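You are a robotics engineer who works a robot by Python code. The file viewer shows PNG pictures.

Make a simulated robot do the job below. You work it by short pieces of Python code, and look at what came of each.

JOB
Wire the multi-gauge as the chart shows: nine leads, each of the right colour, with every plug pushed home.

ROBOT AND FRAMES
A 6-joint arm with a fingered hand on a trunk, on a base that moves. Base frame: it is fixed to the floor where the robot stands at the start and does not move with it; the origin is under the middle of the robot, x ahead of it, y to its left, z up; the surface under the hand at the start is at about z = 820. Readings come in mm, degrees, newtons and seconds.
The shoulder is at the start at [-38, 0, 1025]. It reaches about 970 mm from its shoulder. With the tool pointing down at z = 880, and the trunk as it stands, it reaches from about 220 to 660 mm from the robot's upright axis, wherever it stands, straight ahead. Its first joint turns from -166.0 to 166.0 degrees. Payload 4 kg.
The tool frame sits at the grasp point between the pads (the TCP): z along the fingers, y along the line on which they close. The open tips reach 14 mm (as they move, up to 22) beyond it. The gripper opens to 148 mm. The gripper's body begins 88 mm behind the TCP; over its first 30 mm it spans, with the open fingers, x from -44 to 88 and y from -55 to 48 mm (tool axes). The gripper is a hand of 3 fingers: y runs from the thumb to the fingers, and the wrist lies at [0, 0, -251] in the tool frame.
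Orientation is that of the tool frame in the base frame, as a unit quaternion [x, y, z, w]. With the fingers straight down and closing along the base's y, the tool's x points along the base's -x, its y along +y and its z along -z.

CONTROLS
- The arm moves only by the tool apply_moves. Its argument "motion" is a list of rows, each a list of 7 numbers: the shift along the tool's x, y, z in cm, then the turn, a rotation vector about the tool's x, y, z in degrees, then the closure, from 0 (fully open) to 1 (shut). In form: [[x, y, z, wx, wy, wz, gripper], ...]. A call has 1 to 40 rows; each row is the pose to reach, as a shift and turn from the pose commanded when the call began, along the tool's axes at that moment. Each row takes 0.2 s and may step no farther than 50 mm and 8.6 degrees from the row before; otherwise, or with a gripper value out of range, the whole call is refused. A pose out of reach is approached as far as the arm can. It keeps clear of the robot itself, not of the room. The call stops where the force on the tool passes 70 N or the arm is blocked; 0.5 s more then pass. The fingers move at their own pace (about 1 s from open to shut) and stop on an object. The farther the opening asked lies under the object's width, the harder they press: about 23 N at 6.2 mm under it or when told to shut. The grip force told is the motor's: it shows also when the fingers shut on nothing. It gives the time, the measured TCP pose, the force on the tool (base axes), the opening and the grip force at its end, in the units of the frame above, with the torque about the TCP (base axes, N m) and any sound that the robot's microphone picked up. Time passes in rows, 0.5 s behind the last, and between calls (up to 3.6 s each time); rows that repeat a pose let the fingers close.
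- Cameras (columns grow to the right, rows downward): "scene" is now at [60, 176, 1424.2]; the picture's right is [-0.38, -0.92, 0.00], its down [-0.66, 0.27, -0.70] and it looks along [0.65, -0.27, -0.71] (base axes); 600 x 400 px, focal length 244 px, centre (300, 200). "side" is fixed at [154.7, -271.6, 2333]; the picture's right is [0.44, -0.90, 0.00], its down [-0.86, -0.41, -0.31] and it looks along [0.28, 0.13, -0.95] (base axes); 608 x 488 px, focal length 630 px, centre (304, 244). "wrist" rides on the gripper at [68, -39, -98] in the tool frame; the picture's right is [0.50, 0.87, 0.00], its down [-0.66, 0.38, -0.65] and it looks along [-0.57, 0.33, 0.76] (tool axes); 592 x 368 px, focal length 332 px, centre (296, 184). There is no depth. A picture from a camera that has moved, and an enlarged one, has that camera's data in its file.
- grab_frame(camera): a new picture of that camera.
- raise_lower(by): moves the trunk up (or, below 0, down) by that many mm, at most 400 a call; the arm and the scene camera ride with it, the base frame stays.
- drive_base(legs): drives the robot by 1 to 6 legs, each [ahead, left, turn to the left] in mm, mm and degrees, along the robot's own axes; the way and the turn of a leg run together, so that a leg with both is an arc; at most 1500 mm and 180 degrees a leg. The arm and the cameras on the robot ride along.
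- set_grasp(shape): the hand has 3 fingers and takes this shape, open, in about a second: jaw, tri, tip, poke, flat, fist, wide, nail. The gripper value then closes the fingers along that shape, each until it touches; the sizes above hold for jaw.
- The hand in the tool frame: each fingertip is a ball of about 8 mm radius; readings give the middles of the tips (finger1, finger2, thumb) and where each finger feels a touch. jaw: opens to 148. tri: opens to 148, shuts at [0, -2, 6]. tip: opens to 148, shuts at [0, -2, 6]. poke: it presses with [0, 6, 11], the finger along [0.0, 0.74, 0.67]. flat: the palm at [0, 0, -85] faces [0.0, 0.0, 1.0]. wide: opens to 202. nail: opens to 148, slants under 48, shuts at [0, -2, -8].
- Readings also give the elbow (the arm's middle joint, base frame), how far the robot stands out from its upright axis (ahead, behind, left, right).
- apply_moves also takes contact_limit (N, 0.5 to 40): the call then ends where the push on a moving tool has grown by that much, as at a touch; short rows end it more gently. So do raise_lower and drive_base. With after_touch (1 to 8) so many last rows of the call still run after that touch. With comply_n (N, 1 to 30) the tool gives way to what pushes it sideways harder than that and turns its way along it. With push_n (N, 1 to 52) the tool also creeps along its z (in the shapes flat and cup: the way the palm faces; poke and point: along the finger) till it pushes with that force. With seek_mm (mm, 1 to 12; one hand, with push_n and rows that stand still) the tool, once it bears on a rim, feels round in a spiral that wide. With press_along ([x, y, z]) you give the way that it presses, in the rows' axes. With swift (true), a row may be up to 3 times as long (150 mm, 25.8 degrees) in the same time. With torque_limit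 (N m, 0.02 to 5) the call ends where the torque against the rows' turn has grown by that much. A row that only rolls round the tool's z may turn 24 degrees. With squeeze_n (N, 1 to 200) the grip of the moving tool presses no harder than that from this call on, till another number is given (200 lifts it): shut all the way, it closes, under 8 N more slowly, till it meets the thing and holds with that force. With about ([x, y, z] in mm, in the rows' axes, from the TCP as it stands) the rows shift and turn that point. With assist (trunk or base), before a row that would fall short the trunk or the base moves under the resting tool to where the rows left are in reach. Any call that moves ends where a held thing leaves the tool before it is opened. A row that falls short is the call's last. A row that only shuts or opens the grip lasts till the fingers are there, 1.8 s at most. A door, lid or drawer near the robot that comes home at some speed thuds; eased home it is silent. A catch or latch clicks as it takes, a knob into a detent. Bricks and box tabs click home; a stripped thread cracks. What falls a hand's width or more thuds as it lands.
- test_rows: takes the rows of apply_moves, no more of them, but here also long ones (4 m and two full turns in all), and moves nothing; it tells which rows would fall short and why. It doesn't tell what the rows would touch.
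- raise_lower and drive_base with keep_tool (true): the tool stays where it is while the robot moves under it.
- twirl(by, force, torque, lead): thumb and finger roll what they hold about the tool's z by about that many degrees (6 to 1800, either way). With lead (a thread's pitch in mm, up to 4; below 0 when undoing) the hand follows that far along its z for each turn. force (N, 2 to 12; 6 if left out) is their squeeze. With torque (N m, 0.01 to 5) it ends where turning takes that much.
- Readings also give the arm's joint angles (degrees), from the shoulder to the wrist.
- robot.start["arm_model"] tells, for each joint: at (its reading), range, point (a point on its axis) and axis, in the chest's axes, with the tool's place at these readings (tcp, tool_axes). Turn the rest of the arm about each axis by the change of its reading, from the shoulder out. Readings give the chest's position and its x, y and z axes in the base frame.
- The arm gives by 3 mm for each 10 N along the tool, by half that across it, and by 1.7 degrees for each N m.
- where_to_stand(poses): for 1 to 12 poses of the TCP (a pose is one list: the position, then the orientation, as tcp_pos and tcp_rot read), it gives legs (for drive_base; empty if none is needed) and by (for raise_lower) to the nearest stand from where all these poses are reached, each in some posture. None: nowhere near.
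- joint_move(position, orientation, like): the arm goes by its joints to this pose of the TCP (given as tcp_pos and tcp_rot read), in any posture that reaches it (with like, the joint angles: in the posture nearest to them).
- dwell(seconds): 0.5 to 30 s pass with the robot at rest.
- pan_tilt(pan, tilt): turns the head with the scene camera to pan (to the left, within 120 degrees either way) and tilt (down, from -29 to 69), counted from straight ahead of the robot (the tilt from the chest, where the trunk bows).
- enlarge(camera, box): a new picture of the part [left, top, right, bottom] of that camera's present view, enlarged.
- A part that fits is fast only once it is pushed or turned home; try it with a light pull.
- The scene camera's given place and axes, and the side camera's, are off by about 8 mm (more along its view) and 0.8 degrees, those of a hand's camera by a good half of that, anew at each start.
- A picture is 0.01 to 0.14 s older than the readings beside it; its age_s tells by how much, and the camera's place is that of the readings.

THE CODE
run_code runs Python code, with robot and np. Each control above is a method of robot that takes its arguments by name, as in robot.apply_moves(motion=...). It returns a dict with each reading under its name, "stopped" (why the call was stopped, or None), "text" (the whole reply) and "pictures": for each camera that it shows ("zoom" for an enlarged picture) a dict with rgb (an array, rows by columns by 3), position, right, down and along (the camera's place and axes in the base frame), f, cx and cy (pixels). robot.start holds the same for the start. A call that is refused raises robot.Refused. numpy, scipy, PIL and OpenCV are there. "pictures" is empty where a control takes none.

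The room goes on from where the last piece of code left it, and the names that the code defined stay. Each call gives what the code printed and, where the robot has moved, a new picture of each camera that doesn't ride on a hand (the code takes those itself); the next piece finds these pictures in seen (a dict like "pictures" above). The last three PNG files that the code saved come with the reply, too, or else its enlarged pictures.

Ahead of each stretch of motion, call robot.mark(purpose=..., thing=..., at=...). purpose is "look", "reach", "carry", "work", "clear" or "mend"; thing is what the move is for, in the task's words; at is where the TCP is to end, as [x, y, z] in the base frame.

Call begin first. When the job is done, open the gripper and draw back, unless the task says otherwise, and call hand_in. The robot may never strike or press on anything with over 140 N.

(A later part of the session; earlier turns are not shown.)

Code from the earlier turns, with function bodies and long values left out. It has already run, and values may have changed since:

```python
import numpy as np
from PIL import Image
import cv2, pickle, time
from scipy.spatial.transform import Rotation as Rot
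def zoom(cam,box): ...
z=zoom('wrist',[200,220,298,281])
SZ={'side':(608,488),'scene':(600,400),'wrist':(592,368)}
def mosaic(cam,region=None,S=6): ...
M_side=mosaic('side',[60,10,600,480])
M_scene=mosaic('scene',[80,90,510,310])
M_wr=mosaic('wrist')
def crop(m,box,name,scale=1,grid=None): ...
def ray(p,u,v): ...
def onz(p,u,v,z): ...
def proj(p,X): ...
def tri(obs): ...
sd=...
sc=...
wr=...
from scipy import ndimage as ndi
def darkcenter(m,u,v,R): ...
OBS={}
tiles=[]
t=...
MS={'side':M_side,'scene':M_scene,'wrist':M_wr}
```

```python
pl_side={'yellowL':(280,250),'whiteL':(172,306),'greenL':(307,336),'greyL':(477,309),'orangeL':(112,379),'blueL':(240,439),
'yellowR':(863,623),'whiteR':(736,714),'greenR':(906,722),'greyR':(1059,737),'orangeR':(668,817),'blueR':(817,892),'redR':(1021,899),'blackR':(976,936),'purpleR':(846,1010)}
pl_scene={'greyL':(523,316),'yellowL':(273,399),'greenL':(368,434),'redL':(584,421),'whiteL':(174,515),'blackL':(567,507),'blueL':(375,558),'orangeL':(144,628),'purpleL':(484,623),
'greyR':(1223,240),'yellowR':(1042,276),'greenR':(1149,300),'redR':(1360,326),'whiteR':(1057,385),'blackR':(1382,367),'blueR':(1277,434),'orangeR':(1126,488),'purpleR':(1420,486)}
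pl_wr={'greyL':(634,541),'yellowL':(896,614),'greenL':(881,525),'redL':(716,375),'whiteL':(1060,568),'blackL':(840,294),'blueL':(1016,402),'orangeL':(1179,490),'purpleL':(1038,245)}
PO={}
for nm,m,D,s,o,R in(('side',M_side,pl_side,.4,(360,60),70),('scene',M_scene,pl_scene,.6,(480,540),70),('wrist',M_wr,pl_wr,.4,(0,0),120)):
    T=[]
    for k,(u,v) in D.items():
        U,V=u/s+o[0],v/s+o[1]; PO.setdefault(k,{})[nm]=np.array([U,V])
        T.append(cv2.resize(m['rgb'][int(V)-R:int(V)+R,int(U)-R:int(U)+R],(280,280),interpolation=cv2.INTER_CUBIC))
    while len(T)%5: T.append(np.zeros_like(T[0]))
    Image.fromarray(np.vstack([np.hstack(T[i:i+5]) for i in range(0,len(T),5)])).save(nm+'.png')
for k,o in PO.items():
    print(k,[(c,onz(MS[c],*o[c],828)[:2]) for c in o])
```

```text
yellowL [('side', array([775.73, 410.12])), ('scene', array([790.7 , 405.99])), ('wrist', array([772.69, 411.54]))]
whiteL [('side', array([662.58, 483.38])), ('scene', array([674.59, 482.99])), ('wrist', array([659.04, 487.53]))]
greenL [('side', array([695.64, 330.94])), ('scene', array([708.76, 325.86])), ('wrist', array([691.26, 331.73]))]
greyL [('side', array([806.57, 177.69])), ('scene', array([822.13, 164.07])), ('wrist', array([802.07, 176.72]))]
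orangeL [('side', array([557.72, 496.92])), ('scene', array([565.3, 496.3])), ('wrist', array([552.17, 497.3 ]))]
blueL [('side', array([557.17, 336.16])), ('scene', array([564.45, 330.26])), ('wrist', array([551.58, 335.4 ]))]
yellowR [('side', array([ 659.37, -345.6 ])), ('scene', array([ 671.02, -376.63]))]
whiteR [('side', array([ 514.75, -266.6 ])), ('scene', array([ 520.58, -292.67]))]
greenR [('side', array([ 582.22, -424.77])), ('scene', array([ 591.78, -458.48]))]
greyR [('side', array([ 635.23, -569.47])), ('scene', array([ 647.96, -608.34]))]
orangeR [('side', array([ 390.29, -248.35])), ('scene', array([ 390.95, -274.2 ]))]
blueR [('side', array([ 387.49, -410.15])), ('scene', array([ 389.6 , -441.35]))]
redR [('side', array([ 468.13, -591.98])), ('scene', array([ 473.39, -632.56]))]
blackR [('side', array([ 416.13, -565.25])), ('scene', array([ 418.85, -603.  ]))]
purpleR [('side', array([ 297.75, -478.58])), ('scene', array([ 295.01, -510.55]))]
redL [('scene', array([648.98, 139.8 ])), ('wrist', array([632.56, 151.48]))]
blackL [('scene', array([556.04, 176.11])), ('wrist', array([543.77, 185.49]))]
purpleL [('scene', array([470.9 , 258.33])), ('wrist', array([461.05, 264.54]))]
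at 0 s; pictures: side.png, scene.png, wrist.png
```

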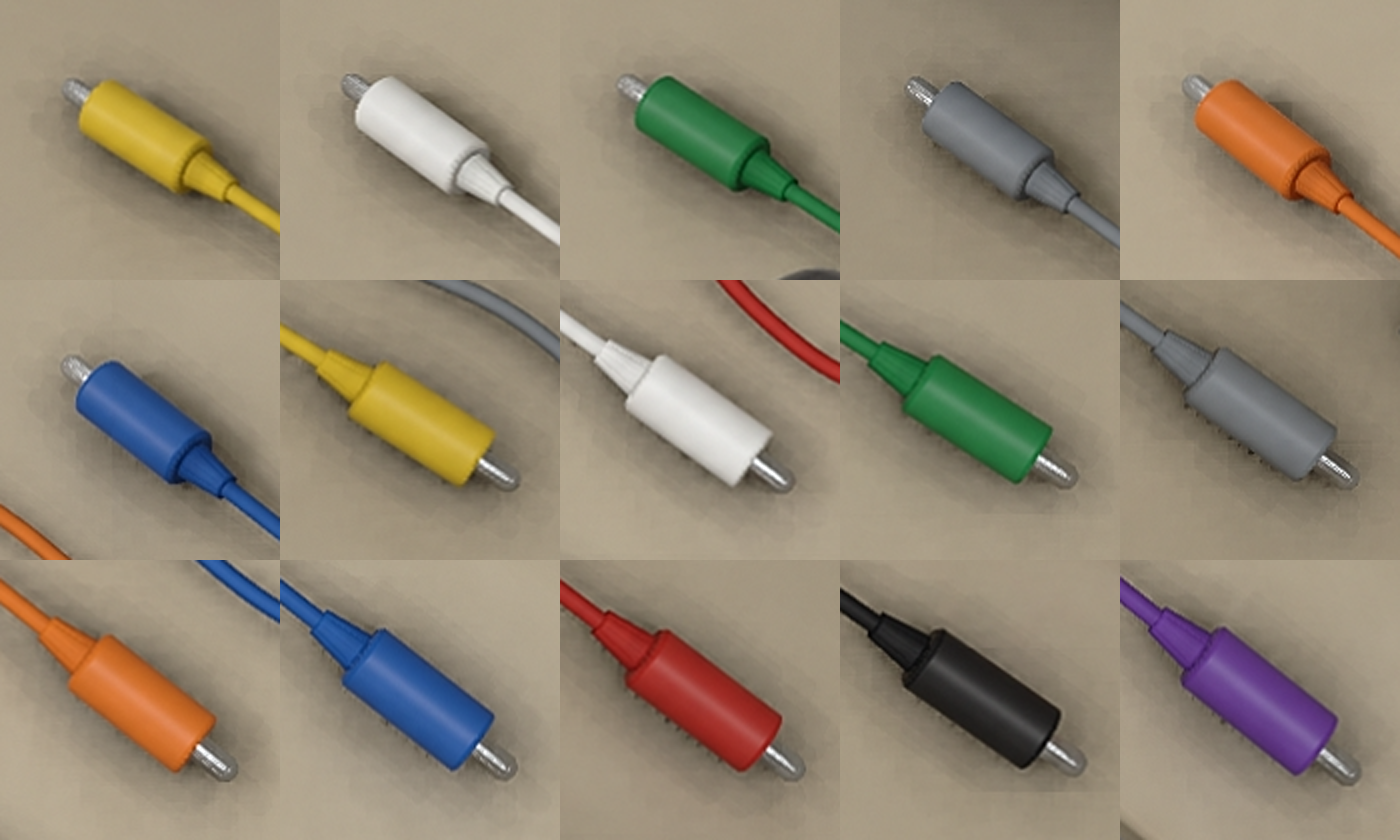

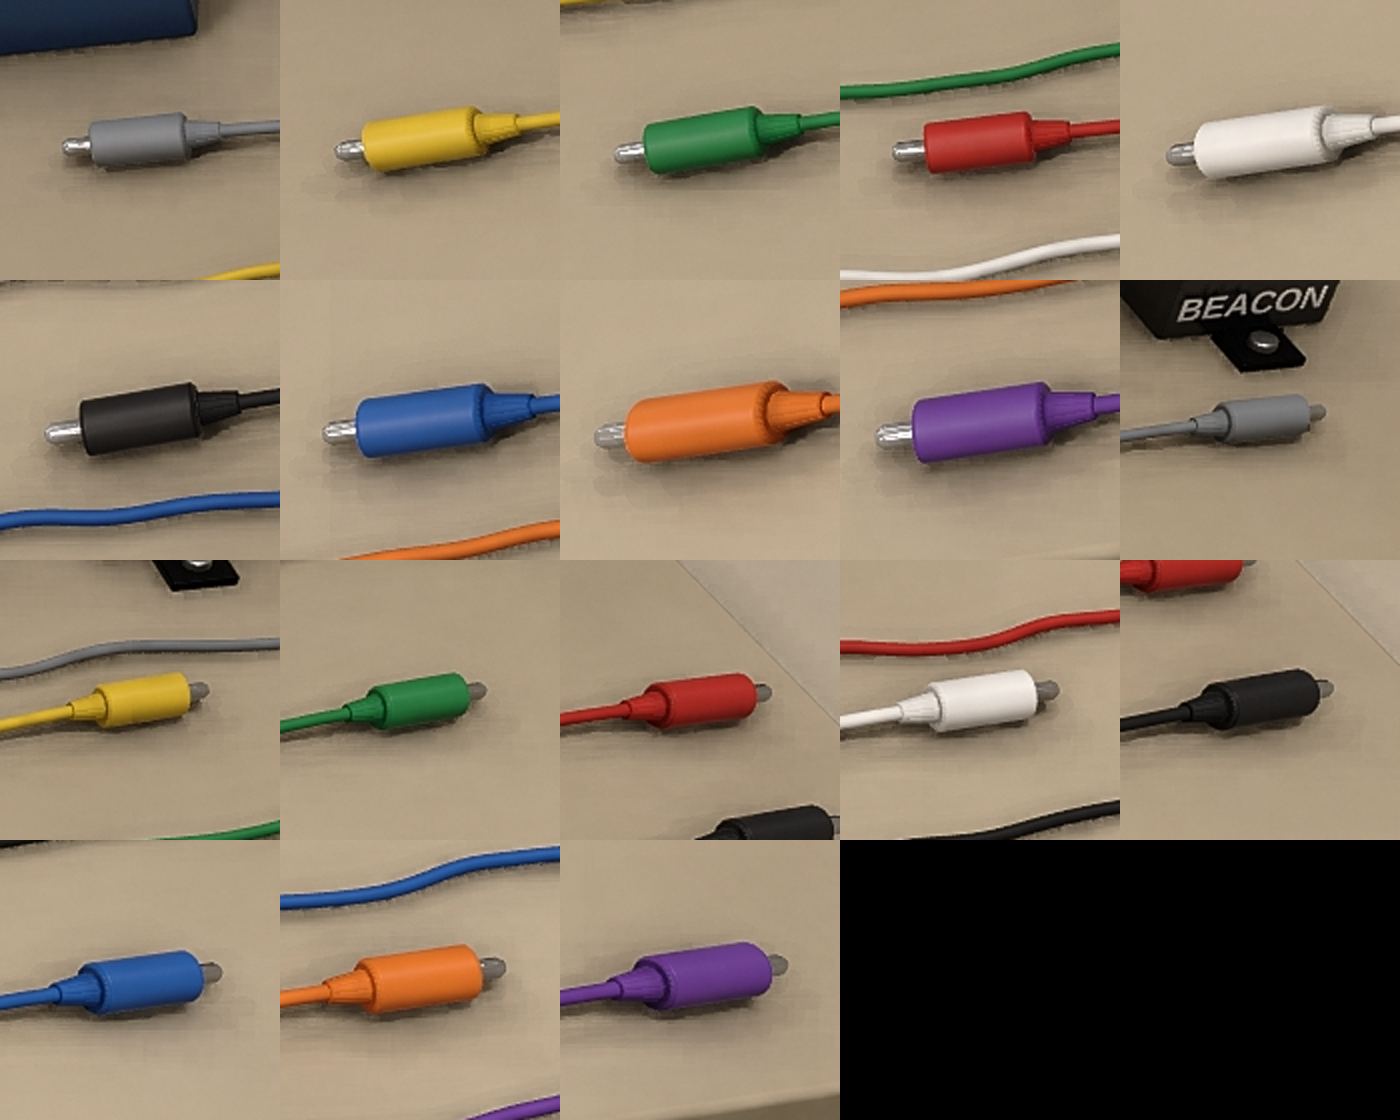

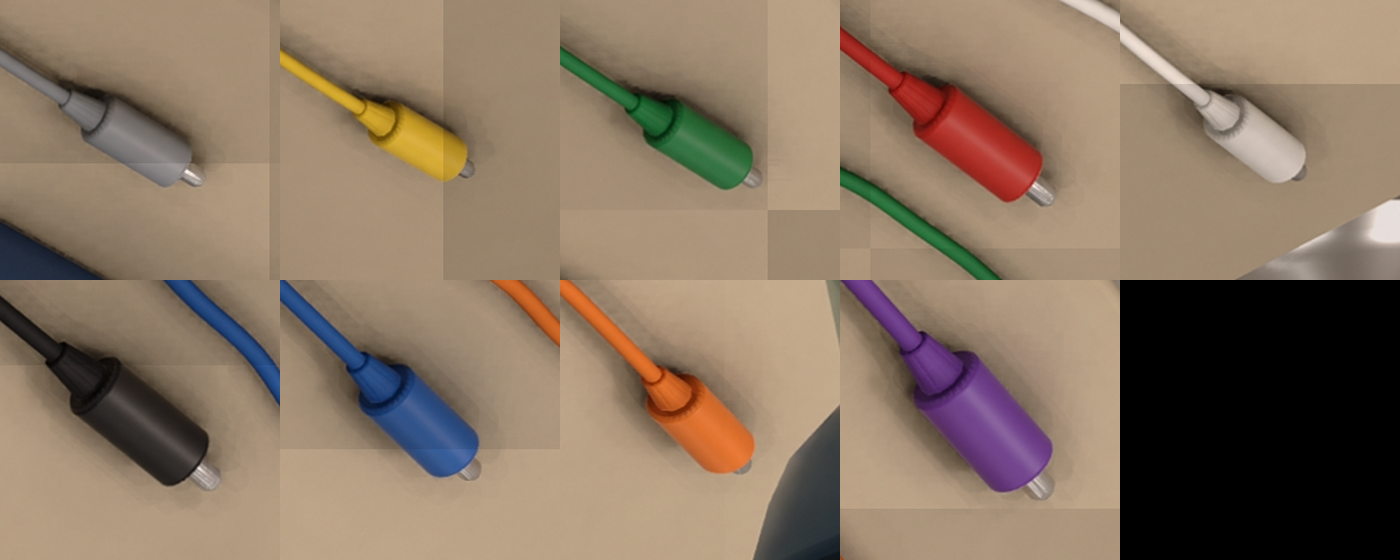

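```python
from scipy.optimize import least_squares
from scipy.spatial import ConvexHull
DIM=dict(R=7.5,L=29.,fil=1.3,pr=2.5,pl=10.,b0=5.,b1=3.2,bl=12.)
def unit(v): v=np.asarray(v,float); return v/np.linalg.norm(v)
def frame(a):
    a=unit(a); e1=unit(np.cross([0,0,1.],a)) if abs(a[2])<.95 else unit(np.cross([0,1.,0],a)); return a,e1,np.cross(a,e1)
TH=np.linspace(0,2*np.pi,48,endpoint=False)
def rev(c,a,prof):
    a,e1,e2=frame(a); ring=np.outer(np.cos(TH),e1)+np.outer(np.sin(TH),e2)
    return np.vstack([c+a*s+r*ring for s,r in prof])
def profiles(D):
    R,L,f=D['R'],D['L'],D['fil']
    q=[(f*np.sin(t),R-f+f*np.cos(t)) for t in (0,np.pi/4,np.pi/2)]
    body=[(L/2-f+s,r) for s,r in q]+[(-L/2+f-s,r) for s,r in q]
    pr=D['pr']; pin=[(L/2,pr)]+[(L/2+D['pl']-pr+pr*np.sin(t),max(pr*np.cos(t),.05)) for t in np.linspace(0,np.pi/2,5)]
    boot=[(-L/2,D['b0']),(-L/2-D['bl'],D['b1'])]
    return body,pin,boot
def hull2(P):
    h=ConvexHull(P); return P[h.vertices],h.equations
def hulls(p,c,a,D=None):
    return [hull2(proj(p,rev(c,a,pr))) for pr in profiles(D or DIM)]
def sdist(eq,Q): return (Q@eq[:,:2].T+eq[:,2]).max(1)
def samplehull(V,step):
    W=np.vstack([V,V[:1]]); d=np.linalg.norm(np.diff(W,axis=0),axis=1); s=np.r_[0,np.cumsum(d)]
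    ss=np.arange(0,s[-1],step); f=lambda x:np.stack([np.interp(x%s[-1],s,W[:,0]),np.interp(x%s[-1],s,W[:,1])],1)
    P=f(ss); T=f(ss+step*.5)-f(ss-step*.5); T/=np.linalg.norm(T,axis=1)[:,None]
    return P,np.stack([T[:,1],-T[:,0]],1)
def sampimg(im,Q):
    return cv2.remap(im,(Q[...,0]-.5).astype(np.float32),(Q[...,1]-.5).astype(np.float32),cv2.INTER_LINEAR,borderMode=cv2.BORDER_REPLICATE).astype(float)
def edges(p,c,a,rng_mm,D=None,parts=(0,1,2),excl=None):
    H=hulls(p,c,a,D); k=p['f']/((c-p['position'])@p['along']); out=[]
    for i in parts:
        P,N=samplehull(H[i][0],k*0.7)
        ok=np.ones(len(P),bool)
        for j in range(3):
            if j!=i: ok&=sdist(H[j][1],P)>k*0.7
        if i==2:
            e=proj(p,c-unit(a)*((D or DIM)['L']/2+(D or DIM)['bl']+2)); ok&=np.linalg.norm(P-e,axis=1)>k*4.5
        h,w=p['rgb'].shape[:2]; ok&=(P[:,0]>3)&(P[:,1]>3)&(P[:,0]<w-3)&(P[:,1]<h-3)
        if excl is not None: ok&=~excl(P)
        P,N=P[ok],N[ok]
        if len(P)==0: out.append((i,P,np.zeros(0))); continue
        st=max(0.5,k*0.05); s=np.arange(-rng_mm*k,rng_mm*k+1e-6,st)
        S=sampimg(p['rgb'],P[:,None]+N[:,None]*s[None,:,None])
        S=ndi.gaussian_filter1d(S,max(0.8,k*0.1)/st,axis=1,order=1,mode='nearest')
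        g=np.linalg.norm(S,axis=2)*np.exp(-0.5*(s/(rng_mm*k*1.2))**2)
        j=g.argmax(1); good=(j>0)&(j<len(s)-1)
        out.append((i,(P+N*s[j][:,None])[good],g.max(1)[good]/st))
    return out,k
def azel(az,el): az,el=np.radians([az,el]); return np.array([np.cos(az)*np.cos(el),np.sin(az)*np.cos(el),np.sin(el)])
def fitplug(views,x0,sig,rngs=(3,2,1.2,0.8),D=None,parts=(0,1,2),excl=None):
    # x = cx,cy,cz,az,el ; sig = prior sigmas
    x=np.array(x0,float); x0=x.copy(); sig=np.array(sig,float)
    for rg in rngs:
        E=[edges(p,x[:3],azel(*x[3:]),rg,D,parts,excl) for p in views]
        def res(y):
            r=[]
            for p,(e,k) in zip(views,E):
                H=hulls(p,y[:3],azel(*y[3:]),D)
                for i,Q,g in e:
                    if len(Q): r.append(sdist(H[i][1],Q)/k/0.2)
            return np.concatenate(r+[(y-x0)/sig])
        s=least_squares(res,x,loss='cauchy',f_scale=max(1,rg/1.0),diff_step=None,x_scale=[1,1,1,3,3],max_nfev=25); x=s.x
    r=s.fun[:-5]
    return x,(np.median(np.abs(r))*.2,np.mean(np.abs(r)<1.5),len(r)),E
def drawplug(p,x,size=280,D=None,half=30,E=None):
    c=x[:3];a=azel(*x[3:]); k=p['f']/((c-p['position'])@p['along']); uv=proj(p,c); s=size/(2*half*k)
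    M=np.array([[s,0,size/2-s*(uv[0]-.5)-.5],[0,s,size/2-s*(uv[1]-.5)-.5]])
    t=cv2.warpAffine(p['rgb'],M,(size,size),flags=cv2.INTER_CUBIC)
    for V,_ in hulls(p,c,a,D):
        cv2.polylines(t,[np.round((((V-uv)*s+size/2)-.5)*16).astype(np.int32)],True,(0,255,255),1,cv2.LINE_AA,4)
    return t
def sheet(T,name,n=5):
    T=list(T)
    while len(T)%n: T.append(np.zeros_like(T[0]))
    Image.fromarray(np.vstack([np.hstack(T[i:i+n]) for i in range(0,len(T),n)])).save(name)
PF={}
for nm in MS:
    T=[]
    for k,o in PO.items():
        if nm not in o: continue
        c=onz(MS[nm],*o[nm],835); az=76.7 if k[-1]=='L' else -103.3
        x,q,E=fitplug([MS[nm]],[*c,az,0],[20,20,.3,10,.3])
        PF.setdefault(k,{})[nm]=x; T.append(drawplug(MS[nm],x)); print(nm,k,x,np.round(q,2))
    sheet(T,nm+'.png')
```

```text
side yellowL [774.19 406.45 834.94  74.45 -17.55] [  0.24   0.62 111.  ]
side whiteL [661.13 480.31 834.96  75.1  -17.83] [  0.35   0.4  108.  ]
side greenL [694.72 328.53 834.93  75.92 -15.27] [  0.32   0.43 121.  ]
side greyL [803.34 173.63 834.99  71.91  -7.73] [  0.23   0.57 134.  ]
side orangeL [556.29 492.98 834.93  76.03 -13.95] [  0.19   0.66 119.  ]
side blueL [555.52 332.41 834.94  73.56 -16.65] [  0.29   0.56 117.  ]
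side yellowR [ 657.39 -344.9   834.95  -99.94   -0.08] [  0.18   0.77 159.  ]
side whiteR [ 513.1  -264.97  834.96 -105.54    0.06] [  0.21   0.7  158.  ]
side greenR [ 579.78 -422.44  834.93  -97.54   -0.16] [  0.21   0.68 160.  ]
side greyR [ 633.99 -566.1   834.97 -101.94   -0.08] [  0.11   0.82 162.  ]
side orangeR [ 389.83 -247.94  834.97 -103.7    -0.  ] [  0.15   0.78 159.  ]
side blueR [ 387.01 -408.16  834.97 -103.83   -0.11] [  0.17   0.73 162.  ]
side redR [ 467.71 -589.86  834.99 -103.77   -0.12] [  0.13   0.71 162.  ]
side blackR [ 416.07 -563.09  834.99 -101.44   -0.1 ] [  0.2    0.72 162.  ]
side purpleR [ 307.94 -494.16  716.91 -102.93    0.12] [  0.07   0.87 162.  ]
scene yellowL [829.68 417.35 796.12  81.82  -0.11] [  0.05   0.92 164.  ]
scene whiteL [709.3  499.29 793.    79.28   0.07] [  0.03   0.98 164.  ]
scene greenL [659.85 312.33 871.17  76.18  -3.61] [  0.22   0.85 157.  ]
scene greyL [753.55 164.93 880.97  58.2  -13.17] [  0.1    0.78 135.  ]
scene orangeL [595.74 514.44 791.02  79.17   2.05] [  0.08   0.9  166.  ]
scene blueL [557.03 326.38 834.98  72.12  -2.16] [  0.19   0.68 153.  ]
scene yellowR [ 700.26 -403.4   799.15 -100.52    1.61] [  0.02   0.86 145.  ]
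scene whiteR [ 539.64 -312.3   803.57 -101.41    0.09] [  0.07   0.91 146.  ]
scene greenR [ 585.04 -449.32  834.84  -97.49   -0.19] [  0.23   0.77 137.  ]
scene greyR [ 651.49 -612.93  824.65 -102.08   -0.18] [  0.05   0.8  136.  ]
scene orangeR [ 402.73 -288.77  808.16 -103.99    1.86] [  0.06   0.97 147.  ]
scene blueR [ 401.1  -463.1   806.17 -104.1     2.  ] [  0.04   0.97 141.  ]
scene redR [ 490.62 -665.17  803.18 -104.88    2.45] [  0.05   0.94 140.  ]
scene blackR [ 437.5  -642.23  798.14 -102.28    3.03] [  0.15   0.92 137.  ]
scene purpleR [ 271.58 -442.16  886.77  -97.92   -5.11] [  0.12   0.81 125.  ]
scene redL [605.15 141.3  870.36  71.09  -4.46] [  0.19   0.82 152.  ]
scene blackL [563.53 175.43 819.    72.1   -7.22] [  0.16   0.75 149.  ]
scene purpleL [480.14 260.11 813.46  71.51  -9.31] [  0.08   0.88 137.  ]
wrist yellowL [807.43 446.57 792.72  83.08   2.79] [  0.05   0.97 123.  ]
wrist whiteL [677.44 516.37 801.83  79.58   1.85] [  0.08   0.99 113.  ]
wrist greenL [686.25 325.7  835.04  78.85  -3.08] [  0.1    0.84 116.  ]
wrist greyL [794.2  172.62 835.17  68.68  -7.46] [  0.15   0.81 122.  ]
wrist orangeL [566.49 535.2  797.47  77.61   2.07] [  0.02   0.98 108.  ]
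wrist blueL [567.98 365.48 790.99  78.1    4.11] [  0.08   0.93 128.  ]
wrist redL [654.9  164.53 794.16  76.9   -0.03] [  0.08   0.91 140.  ]
wrist blackL [559.75 203.14 790.94  79.88   0.04] [  0.03   0.86 138.  ]
wrist purpleL [468.74 288.19 792.99  77.58   2.84] [  0.05   0.87 134.  ]
at 0 s; pictures: side.png, scene.png, wrist.png
```

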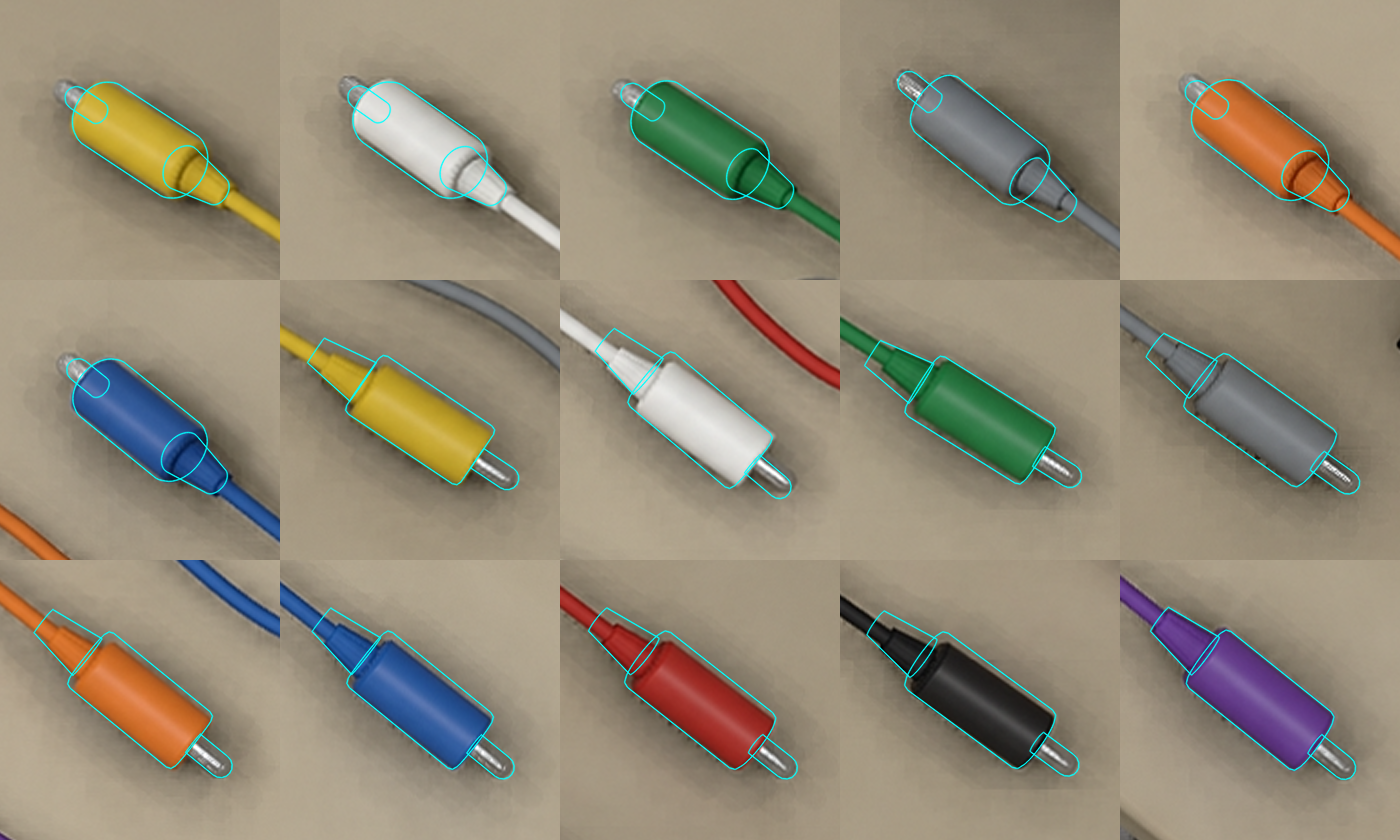

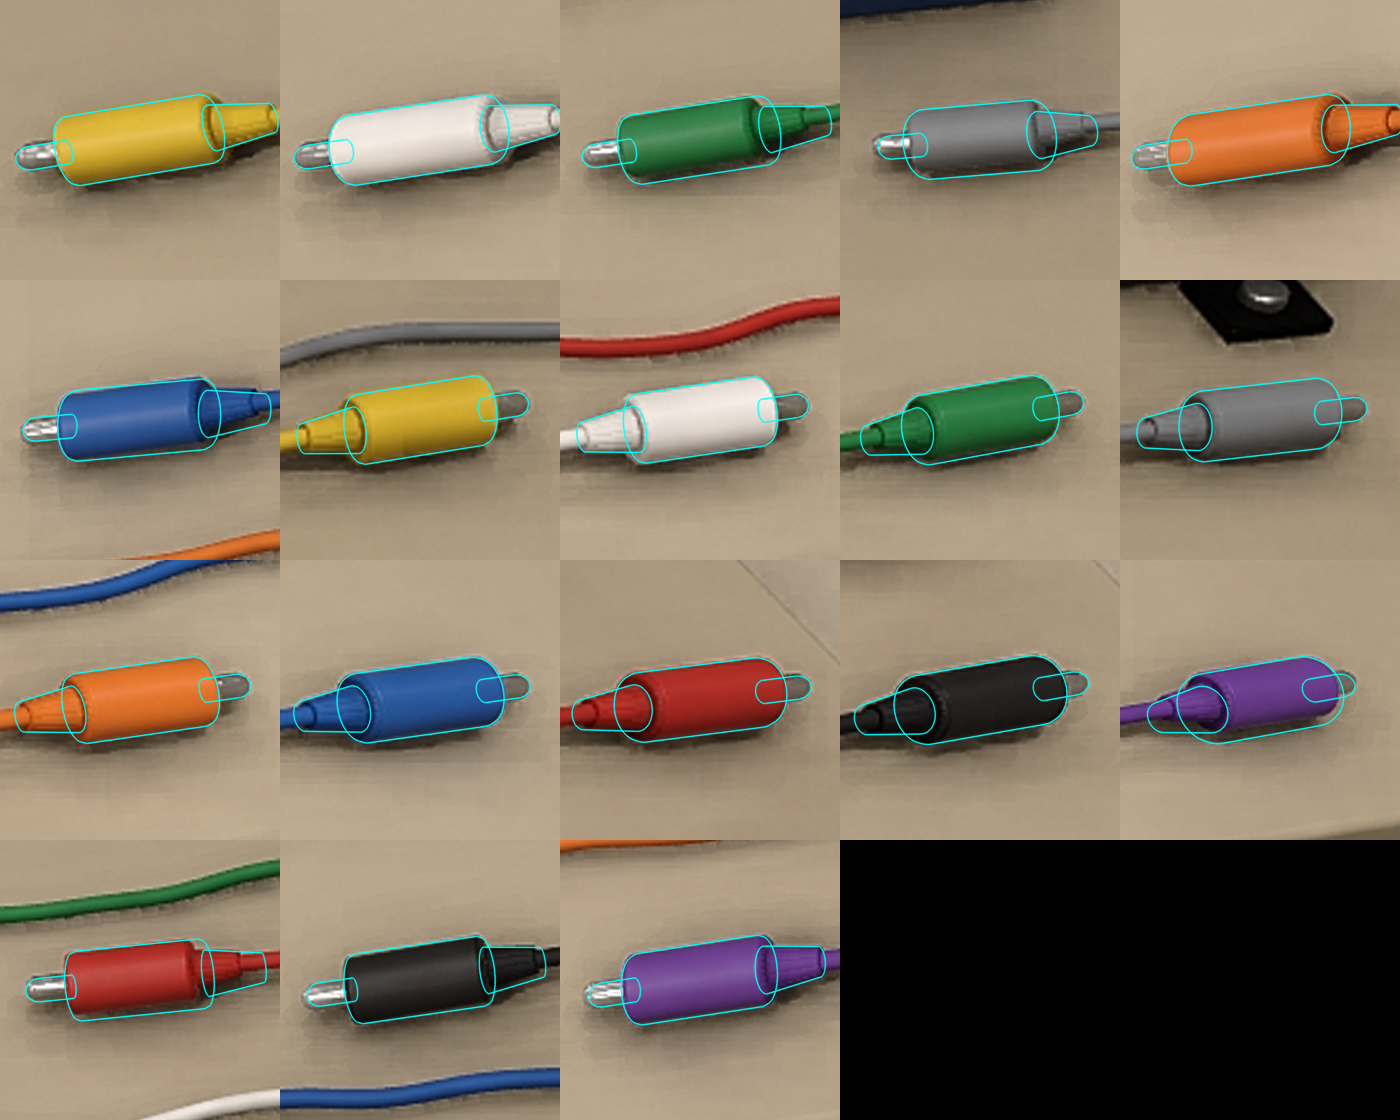

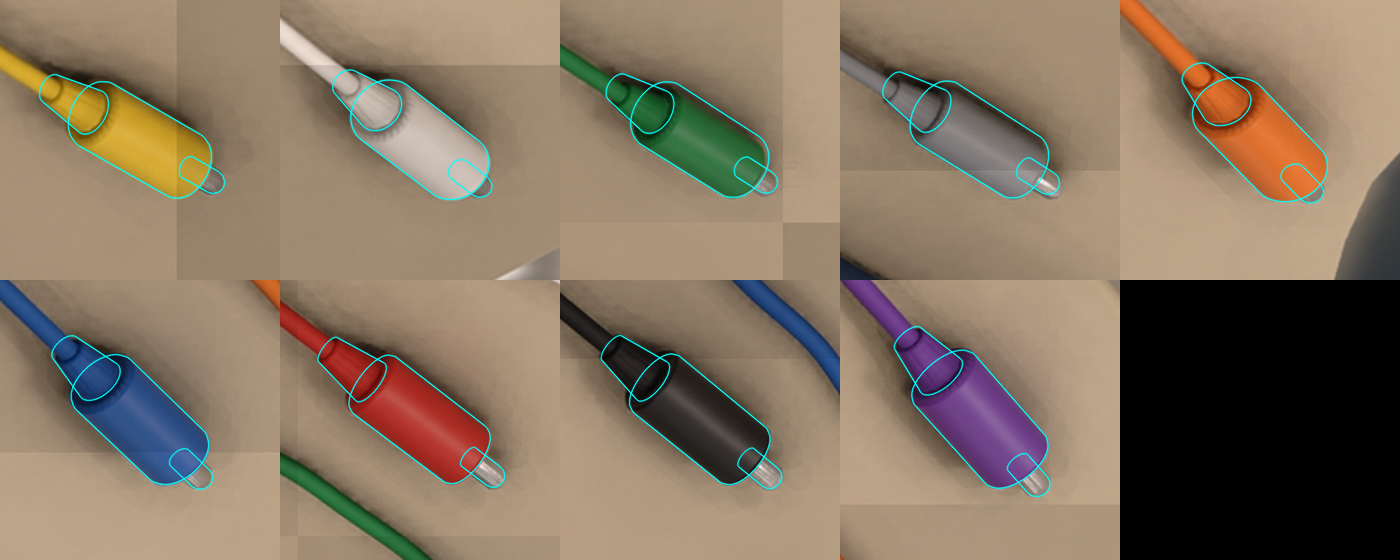

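```python
def rob(r,c): return np.sign(r)*c*np.sqrt(np.log1p((r/c)**2))
def fitplug(views,x0,sig,rngs=(2.5,1.5,1.0,0.7),D=None,parts=(0,1,2),excl=None,xs=None):
    x0=np.array(x0,float); x=x0.copy() if xs is None else np.array(xs,float); sig=np.array(sig,float)
    for rg in rngs:
        E=[edges(p,x[:3],azel(*x[3:]),rg,D,parts,excl) for p in views]
        xb=x.copy()
        def res(dy):
            y=xb+dy; r=[]
            for p,(e,k) in zip(views,E):
                H=hulls(p,y[:3],azel(*y[3:]),D)
                for i,Q,g in e:
                    if len(Q): r.append(rob(sdist(H[i][1],Q)/0.2/k,max(1,rg))*.5)
            return np.concatenate(r+[(y-x0)/sig])
        dy=np.zeros(5)
        for it in range(6):
            r=res(dy); J=np.stack([(res(dy+np.eye(5)[i]*h)-r)/h for i,h in enumerate([.02,.02,.02,.1,.1])],1)
            st=-np.linalg.solve(J.T@J+1e-3*np.eye(5),J.T@r); dy+=st
            if np.abs(st).max()<.01: break
        x=xb+dy
    r=res(dy)[:-5]*2
    return x,(round(float(np.median(np.abs(r))*.2),2),round(float(np.mean(np.abs(r)<1.1)),2),len(r)),E
DIM=dict(R=7.0,L=26.5,fil=1.2,pr=2.25,pl=9.5,b0=4.6,b1=2.9,bl=11.)
EE={}
for nm in MS:
    for k,o in PO.items():
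        if nm not in o: continue
        c=onz(MS[nm],*o[nm],828); az=78 if k[-1]=='L' else -102
        x,q,E=fitplug([MS[nm]],[*c,az,0],[20,20,1,6,1])
        PF[k][nm]=x; EE[k,nm]=E[0]; print(nm,k,x,q)
for nm in MS:
    keys=['R','L','pr','pl','b0','b1','bl']
    def res(v):
        D=dict(DIM); D.update(zip(keys,v)); r=[]
        for (k,n),(e,kk) in EE.items():
            if n!=nm: continue
            x=PF[k][n]; H=hulls(MS[n],x[:3],azel(*x[3:]),D)
            for i,Q,g in e:
                if len(Q): r.append(rob(sdist(H[i][1],Q)/kk/.2,1))
        return np.concatenate(r)
    s=least_squares(res,[DIM[k] for k in keys],diff_step=1e-3); print(nm,dict(zip(keys,s.x.round(2))))
```

```text
side yellowL [777.16 409.95 827.79  81.34   0.11] (0.03, 0.92, 131)
side whiteL [663.84 484.11 827.74  79.03   0.17] (0.04, 0.93, 128)
side greenL [697.16 331.67 827.71  81.33   0.06] (0.05, 0.91, 132)
side greyL [807.89 177.22 827.31  76.45  -0.31] (0.18, 0.82, 135)
side orangeL [558.49 497.12 827.72  78.11   0.37] (0.05, 0.95, 128)
side blueL [557.44 335.97 827.61  77.39   0.38] (0.06, 0.95, 130)
side yellowR [ 659.06 -346.46  827.57  -98.15    0.  ] (0.09, 0.92, 145)
side whiteR [ 514.63 -266.65  827.56 -100.14   -0.15] (0.09, 0.87, 143)
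side greenR [ 582.1  -424.69  827.69  -98.29    0.01] (0.1, 0.96, 147)
side greyR [ 636.82 -569.38  827.59 -102.51   -0.2 ] (0.14, 0.78, 147)
side orangeR [ 390.16 -249.12  827.7  -102.32   -0.18] (0.11, 0.93, 144)
side blueR [ 387.3  -410.12  827.76 -102.59   -0.08] (0.09, 0.95, 147)
side redR [ 468.32 -592.86  827.78 -102.53    0.08] (0.11, 0.95, 150)
side blackR [ 416.52 -566.03  827.59  -99.56   -0.17] (0.11, 0.93, 148)
side purpleR [ 297.4  -479.09  827.88 -102.54   -0.07] (0.1, 0.93, 149)
scene yellowL [791.06 405.75 827.69  82.05   0.12] (0.06, 0.96, 150)
scene whiteL [673.19 481.72 828.2   79.74   0.33] (0.06, 0.94, 151)
scene greenL [709.07 325.86 827.65  82.66   0.19] (0.07, 0.92, 149)
scene greyL [823.15 165.57 828.22  79.33  -0.08] (0.11, 0.88, 145)
scene orangeL [564.65 495.25 827.89  78.31   1.  ] (0.03, 0.98, 152)
scene blueL [563.94 329.87 828.07  78.2    0.38] (0.02, 0.99, 149)
scene yellowR [ 670.49 -377.38  828.21  -99.56    0.51] (0.04, 0.94, 130)
scene whiteR [ 520.35 -293.54  828.38 -101.96    0.3 ] (0.11, 0.98, 128)
scene greenR [ 591.53 -458.52  827.95  -99.81    0.31] (0.05, 0.99, 127)
scene greyR [ 648.54 -610.14  828.14 -104.28    0.14] (0.01, 0.64, 129)
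scene orangeR [ 391.2  -274.48  828.67 -103.45    0.62] (0.07, 0.91, 130)
scene blueR [ 388.75 -441.23  828.53 -103.87    0.72] (0.12, 0.92, 131)
scene redR [ 473.34 -632.83  828.11 -104.09    0.53] (0.07, 0.97, 126)
scene blackR [ 419.39 -604.23  828.08 -101.72    1.11] (0.11, 0.97, 120)
scene purpleR [ 295.41 -512.26  828.6  -104.04    0.12] (0.08, 0.84, 126)
scene redL [648.58 141.33 828.44  78.24   0.75] (0.12, 0.87, 146)
scene blackL [556.15 176.65 828.33  79.68   0.05] (0.07, 0.9, 144)
scene purpleL [470.72 259.07 827.85  78.34   0.32] (0.03, 0.99, 148)
wrist yellowL [773.57 412.01 827.96  81.69   1.02] (0.02, 0.92, 109)
wrist whiteL [659.63 486.79 827.85  78.78   0.58] (0.06, 0.98, 100)
wrist greenL [693.13 332.96 827.52  82.24   0.9 ] (0.08, 0.89, 114)
wrist greyL [803.22 176.99 827.74  77.63   0.19] (0.09, 0.94, 125)
wrist orangeL [553.16 498.76 828.12  77.52   1.35] (0.03, 0.92, 98)
wrist blueL [552.28 336.37 827.41  77.49   0.97] (0.09, 0.86, 111)
wrist redL [633.89 152.13 827.54  77.24   0.05] (0.07, 0.94, 126)
wrist blackL [544.69 186.67 827.08  79.91  -0.1 ] (0.1, 0.88, 124)
wrist purpleL [461.26 266.05 827.63  77.52   0.81] (0.1, 0.86, 118)
side {'R': np.float64(6.92), 'L': np.float64(26.69), 'pr': np.float64(2.15), 'pl': np.float64(9.49), 'b0': np.float64(4.51), 'b1': np.float64(3.06), 'bl': np.float64(9.81)}
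scene {'R': np.float64(7.02), 'L': np.float64(26.49), 'pr': np.float64(2.2), 'pl': np.float64(9.57), 'b0': np.float64(4.62), 'b1': np.float64(3.13), 'bl': np.float64(9.62)}
wrist {'R': np.float64(6.95), 'L': np.float64(26.88), 'pr': np.float64(2.05), 'pl': np.float64(9.44), 'b0': np.float64(4.65), 'b1': np.float64(3.23), 'bl': np.float64(8.68)}
at 0 s; pictures: none, as the robot has not moved
```

```python
DIM=dict(R=7.0,L=26.8,fil=1.2,pr=2.15,pl=9.4,b0=4.6,b1=3.1,bl=9.6)
def corr(p,d):
    # d: shift in camera axes (mm), rotvec in camera axes (deg)
    B=np.stack([p['right'],p['down'],p['along']],1); U,_,Vt=np.linalg.svd(B); B=U@Vt
    B2=B@Rot.from_rotvec(np.radians(d[3:6])).as_matrix()
    q=dict(p); q['position']=p['position']+B@d[:3]; q['right'],q['down'],q['along']=B2.T
    return q
socks=list(sd.keys()); plugs=list(PO.keys())
POBS={k:{n:proj(MS[n],PF[k][n][:3]) for n in PF[k]} for k in plugs}
cams=['side','scene','wrist']
def unpack(v):
    C={c:v[6*i:6*i+6] for i,c in enumerate(cams)}; j=18
    zp,zs=v[j:j+2]; j+=2
    S={k:np.r_[v[j+2*i:j+2*i+2],zs] for i,k in enumerate(socks)}; j+=2*len(socks)
    P={k:np.r_[v[j+2*i:j+2*i+2],zp] for i,k in enumerate(plugs)}
    return C,S,P
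def res(v,show=False):
    C,S,P=unpack(v); r=[]; Q={c:corr(MS[c],C[c]) for c in cams}
    for k in socks:
        for c,uv in OBS[k].items(): r+=list((proj(Q[c],S[k])-uv)/.5)
    for k in plugs:
        for c,uv in POBS[k].items(): r+=list((proj(Q[c],P[k])-uv)/1.)
    if show: print(np.std(r),np.abs(r).max())
    r+=list(C['side']/[8,8,14,.8,.8,.8])+list(C['scene']/[8,8,14,.8,.8,.8])+list(C['wrist']/[4,4,6,.45,.45,.45])
    r.append((v[18]-827)/5)
    return np.array(r)
v0=np.r_[np.zeros(18),828,865,np.concatenate([onz(M_side,*OBS[k]['side'],865)[:2] for k in socks]),np.concatenate([list(PF[k].values())[0][:2] for k in plugs])]
s=least_squares(res,v0); res(s.x,True)
CC,SK,PL=unpack(s.x); cov=np.linalg.inv(s.jac.T@s.jac); print(np.sqrt(np.diag(cov))[:24])
print(CC)
A=np.array([SK[k][:2] for k in socks]); tdir=np.linalg.svd(A-A.mean(0))[2][0]; tdir*=np.sign(tdir[1]); 
T_=np.r_[tdir,0]; N_=np.array([tdir[1],-tdir[0],0]); print('yaw',np.degrees(np.arctan2(N_[1],N_[0])))
for k in socks: print(k,SK[k],'n,t',round(SK[k]@N_,1),round(SK[k]@T_,1))
for k in plugs: print(k,PL[k],'n,t',round(PL[k]@N_,1),round(PL[k]@T_,1))
```

```text
0.24219012730505854 0.9081018848933127
[ 4.38  4.85 11.27  0.17  0.15  0.32  3.95  3.25  5.43  0.1   0.24  0.24  3.42  3.21  4.09  0.09  0.23  0.26  4.22  4.08  6.75  6.17  6.58  5.91]
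{'side': array([ 2.86, -2.14, -2.77, -0.42, -0.05, -0.03]), 'scene': array([-2.29, 10.26, 13.53, -0.3 , -0.18, -0.02]), 'wrist': array([-0.44,  0.71, -2.55,  0.54, -0.23, -0.08])}
yaw -12.767162062462926
BORE [905.89 398.93 861.4 ] n,t 795.3 589.3
LONG [895.5  353.25 861.4 ] n,t 795.3 542.4
WIDE [885.13 307.55 861.4 ] n,t 795.3 495.6
STEP [874.87 261.9  861.4 ] n,t 795.4 448.8
SLOT [864.48 216.19 861.4 ] n,t 795.3 401.9
FLAT [854.08 170.45 861.4 ] n,t 795.3 355.0
1 [826.19  47.4  861.4 ] n,t 795.3 228.8
2 [816.5    4.54 861.4 ] n,t 795.3 184.9
3 [806.76 -38.31 861.4 ] n,t 795.3 140.9
4 [797.14 -81.16 861.4 ] n,t 795.4 97.0
5 [ 787.39 -124.04  861.4 ] n,t 795.3 53.0
6 [ 777.71 -166.82  861.4 ] n,t 795.4 9.2
A [ 767.96 -209.62  861.4 ] n,t 795.3 -34.7
B [ 758.22 -252.51  861.4 ] n,t 795.3 -78.7
C [ 748.49 -295.38  861.4 ] n,t 795.3 -122.7
TEMP [ 721.23 -416.2   861.4 ] n,t 795.4 -246.5
START [ 699.12 -513.64  861.4 ] n,t 795.3 -346.4
LAMP [ 676.97 -611.16  861.4 ] n,t 795.3 -446.4
yellowL [767.19 403.28 828.39] n,t 659.1 562.8
whiteL [654.29 477.38 828.39] n,t 532.6 610.2
greenL [687.82 325.57 828.39] n,t 598.9 469.5
greyL [797.89 170.99 828.39] n,t 740.4 343.1
orangeL [549.23 490.44 828.39] n,t 427.3 599.7
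blueL [548.4  329.77 828.39] n,t 462.0 442.8
yellowR [ 650.63 -352.06  828.39] n,t 712.3 -199.6
whiteR [ 506.4  -272.42  828.39] n,t 554.1 -153.8
greenR [ 574.13 -430.31  828.39] n,t 655.0 -292.8
greyR [ 628.86 -575.03  828.39] n,t 740.4 -421.8
orangeR [ 382.05 -254.98  828.39] n,t 429.0 -164.2
blueR [ 379.56 -415.91  828.39] n,t 462.1 -321.8
redR [ 460.76 -598.78  828.39] n,t 581.7 -482.2
blackR [ 408.92 -571.93  828.39] n,t 525.2 -467.4
purpleR [ 289.7  -485.1   828.39] n,t 389.7 -409.1
redL [630.01 146.97 828.39] n,t 582.0 282.6
blackL [541.   181.34 828.39] n,t 487.6 296.4
purpleL [458.11 260.87 828.39] n,t 389.1 355.7
at 0 s; pictures: none, as the robot has not moved
```

```python
YAW=np.degrees(np.arctan2(N_[1],N_[0])); Z_=np.array([0,0,1.])
def W(n,t,z): return N_*n+T_*t+Z_*z
def NT(X): X=np.asarray(X,float); return np.array([X@N_,X@T_,X[2]])
def ortho(p,z,nr=(250,1000),tr=(-620,760),s=1.):
    n=np.arange(nr[1],nr[0],-1/s); t=np.arange(tr[1],tr[0],-1/s)
    X=N_*n[:,None,None]+T_*t[None,:,None]+Z_*z
    im=sampimg(p['rgb'],proj(p,X)).astype(np.uint8)
    for a in range(int(np.ceil(nr[0]/100))*100,nr[1],100):
        y=int((nr[1]-a)*s); cv2.line(im,(0,y),(12,y),(0,0,0),1); cv2.putText(im,str(a),(14,y+4),0,.4,(0,0,0),1)
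    for a in range(int(np.ceil(tr[0]/100))*100,tr[1],100):
        x=int((tr[1]-a)*s); cv2.line(im,(x,im.shape[0]-12),(x,im.shape[0]),(0,0,0),1); cv2.putText(im,str(a),(x-12,im.shape[0]-16),0,.4,(0,0,0),1)
    return im
Qs=corr(M_side,CC['side']); Qc=corr(M_scene,CC['scene']); Qw=corr(M_wr,CC['wrist'])
Image.fromarray(ortho(Qs,823,nr=(-300,1000))).save('a.png')
def sp(u,v): return (Qs,u/.4+360,v/.4+60)
def cp(u,v): return (Qc,u/.6+480,v/.6+540)
for nm,a,b in (('jig top FL',(318,105),(222,256)),('jig top FR',(521,249),(542,229)),('amp top FL',(571,288),(597,217)),('amp top FR',(882,510),(982,180)),('beacon top',(1182,647),(1248,75)),('probe',(993,528),(1066,112)),('button',(1069,601),(1143,138)),('jig hub',(451,118),(376,177)),('tableFL',(25,390),(7,740))):
    print(nm,NT(tri([sp(*a),cp(*b)])))
def Rtool(az,tilt=0):
    # plug points along azimuth az (deg, base); tool x = -plug dir when tilt=0, z down; tilt leans the fingers forward
    a=azel(az,0); x=-a; z=-Z_; y=np.cross(z,x); t=np.radians(tilt)
    z2=z*np.cos(t)+a*np.sin(t); x2=np.cross(y,z2)
    return np.stack([x2,y,z2],1)
def pose(X,R): return list(map(float,X))+list(map(float,Rot.from_matrix(R).as_quat()))
for k in ('BORE','FLAT','1','C','LAMP'):
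    for tilt in (0,20):
        r=robot.where_to_stand(poses=[pose(SK[k]-N_*20+Z_*10,Rtool(YAW,tilt))]); print(k,tilt,r['text'])
```

```text
jig top FL [798.11 615.39 894.93]
jig top FR [798.44 319.09 893.6 ]
amp top FL [795.82 255.13 899.13]
amp top FR [ 796.18 -147.66  899.77]
beacon top [ 831.19 -445.81  973.92]
probe [ 828.07 -244.01  951.55]
button [ 830.38 -344.75  910.11]
jig hub [861.5  471.75 928.75]
tableFL [359.05 669.79 819.45]
BORE 0 legs: [[300.0, 300.0, 0.0]]
by: 100.0
BORE 20 legs: [[300.0, 300.0, 0.0]]
by: 0.0
FLAT 0 legs: [[300.0, 225.0, 0.0]]
by: 100.0
FLAT 20 legs: [[225.0, 75.0, 0.0]]
by: 0.0
1 0 legs: [[300.0, 225.0, 0.0]]
by: 100.0
1 20 legs: [[225.0, 0.0, 0.0]]
by: 0.0
C 0 legs: [[225.0, -75.0, 0.0]]
by: 100.0
C 20 legs: [[150.0, -75.0, 0.0]]
by: 0.0
LAMP 0 legs: [[225.0, -150.0, 0.0]]
by: 100.0
LAMP 20 legs: [[225.0, -150.0, 0.0]]
by: 100.0
at 0 s; pictures: scene, side, a.png
```

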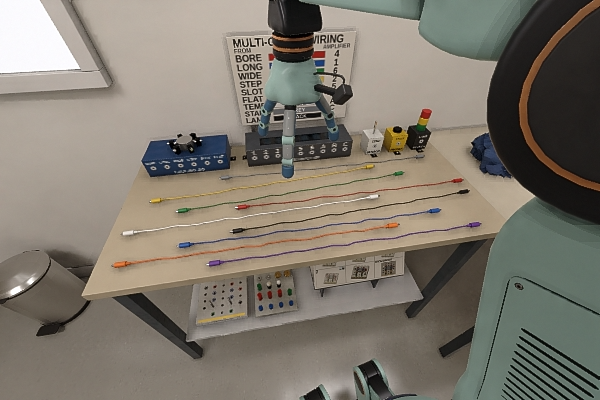

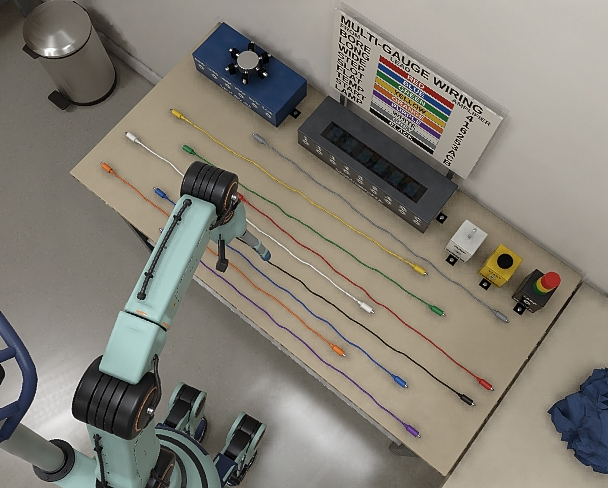

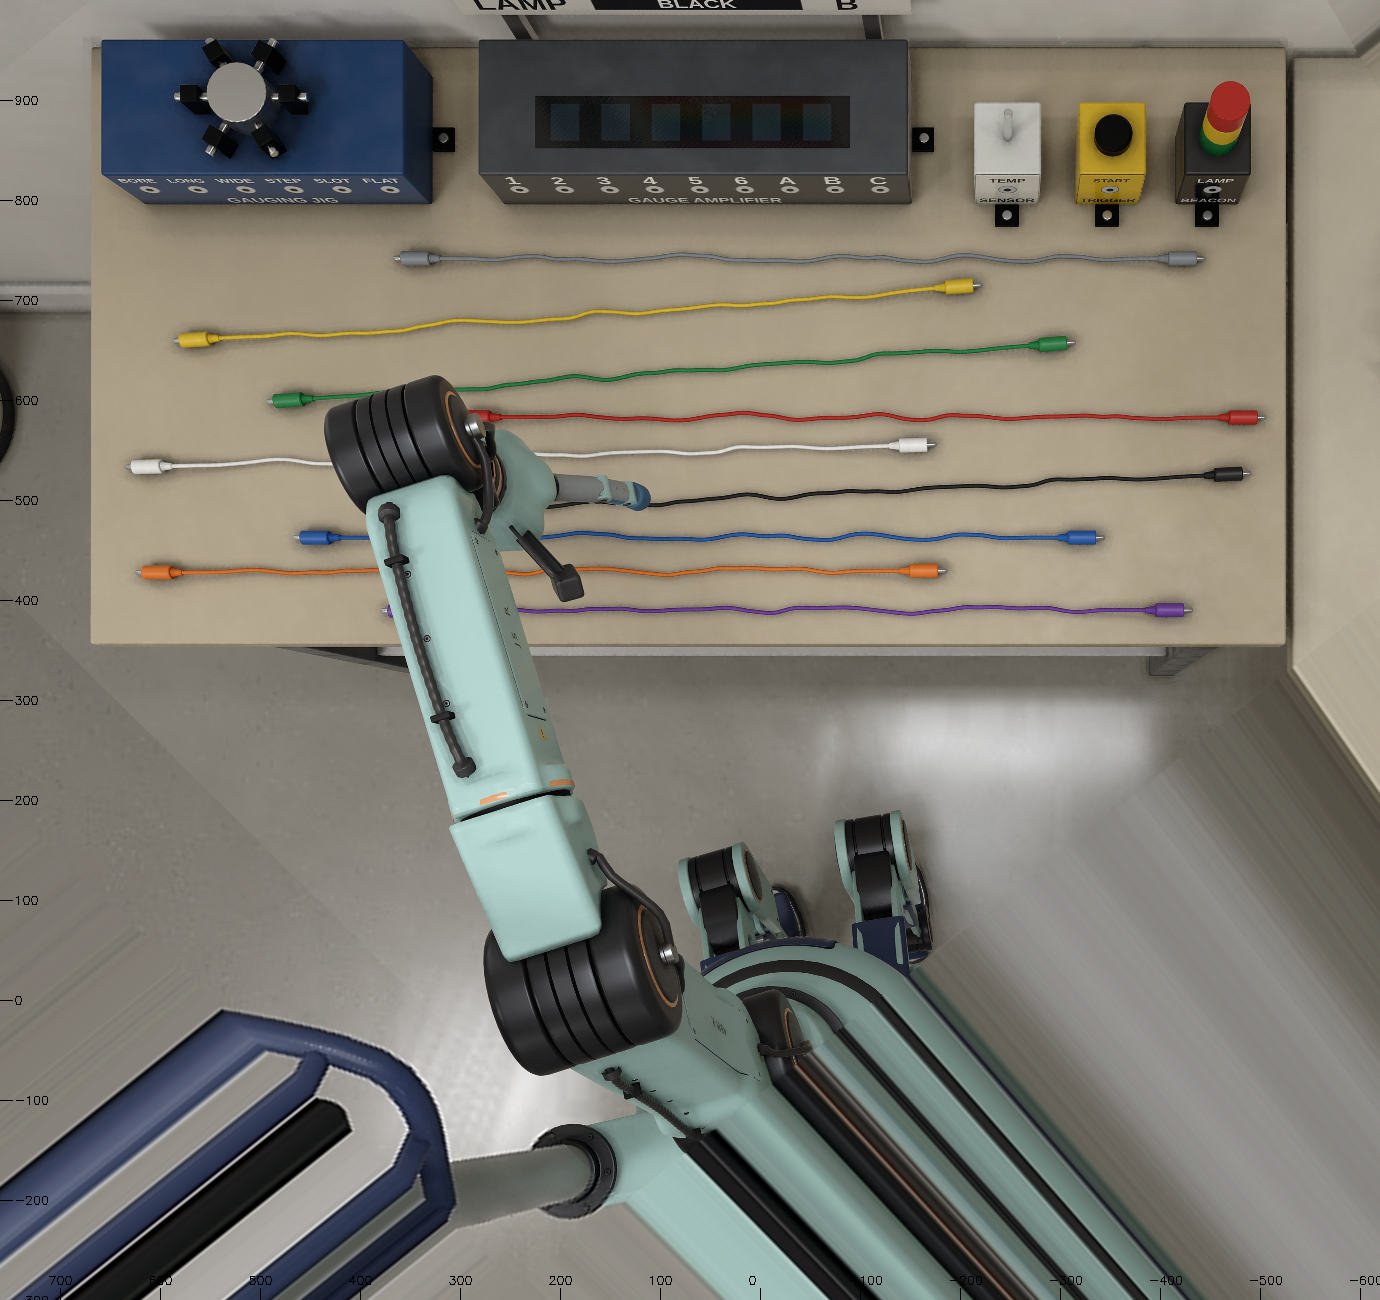

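```python
M_scene2=mosaic('scene',[160,240,520,400])
crop(M_scene2,[960,1440,3120,2400],'a.png',0.6)
crop(M_side,[600,2000,2700,2928],'b.png',0.6)
```

```text
at 0 s; pictures: a.png, b.png
```

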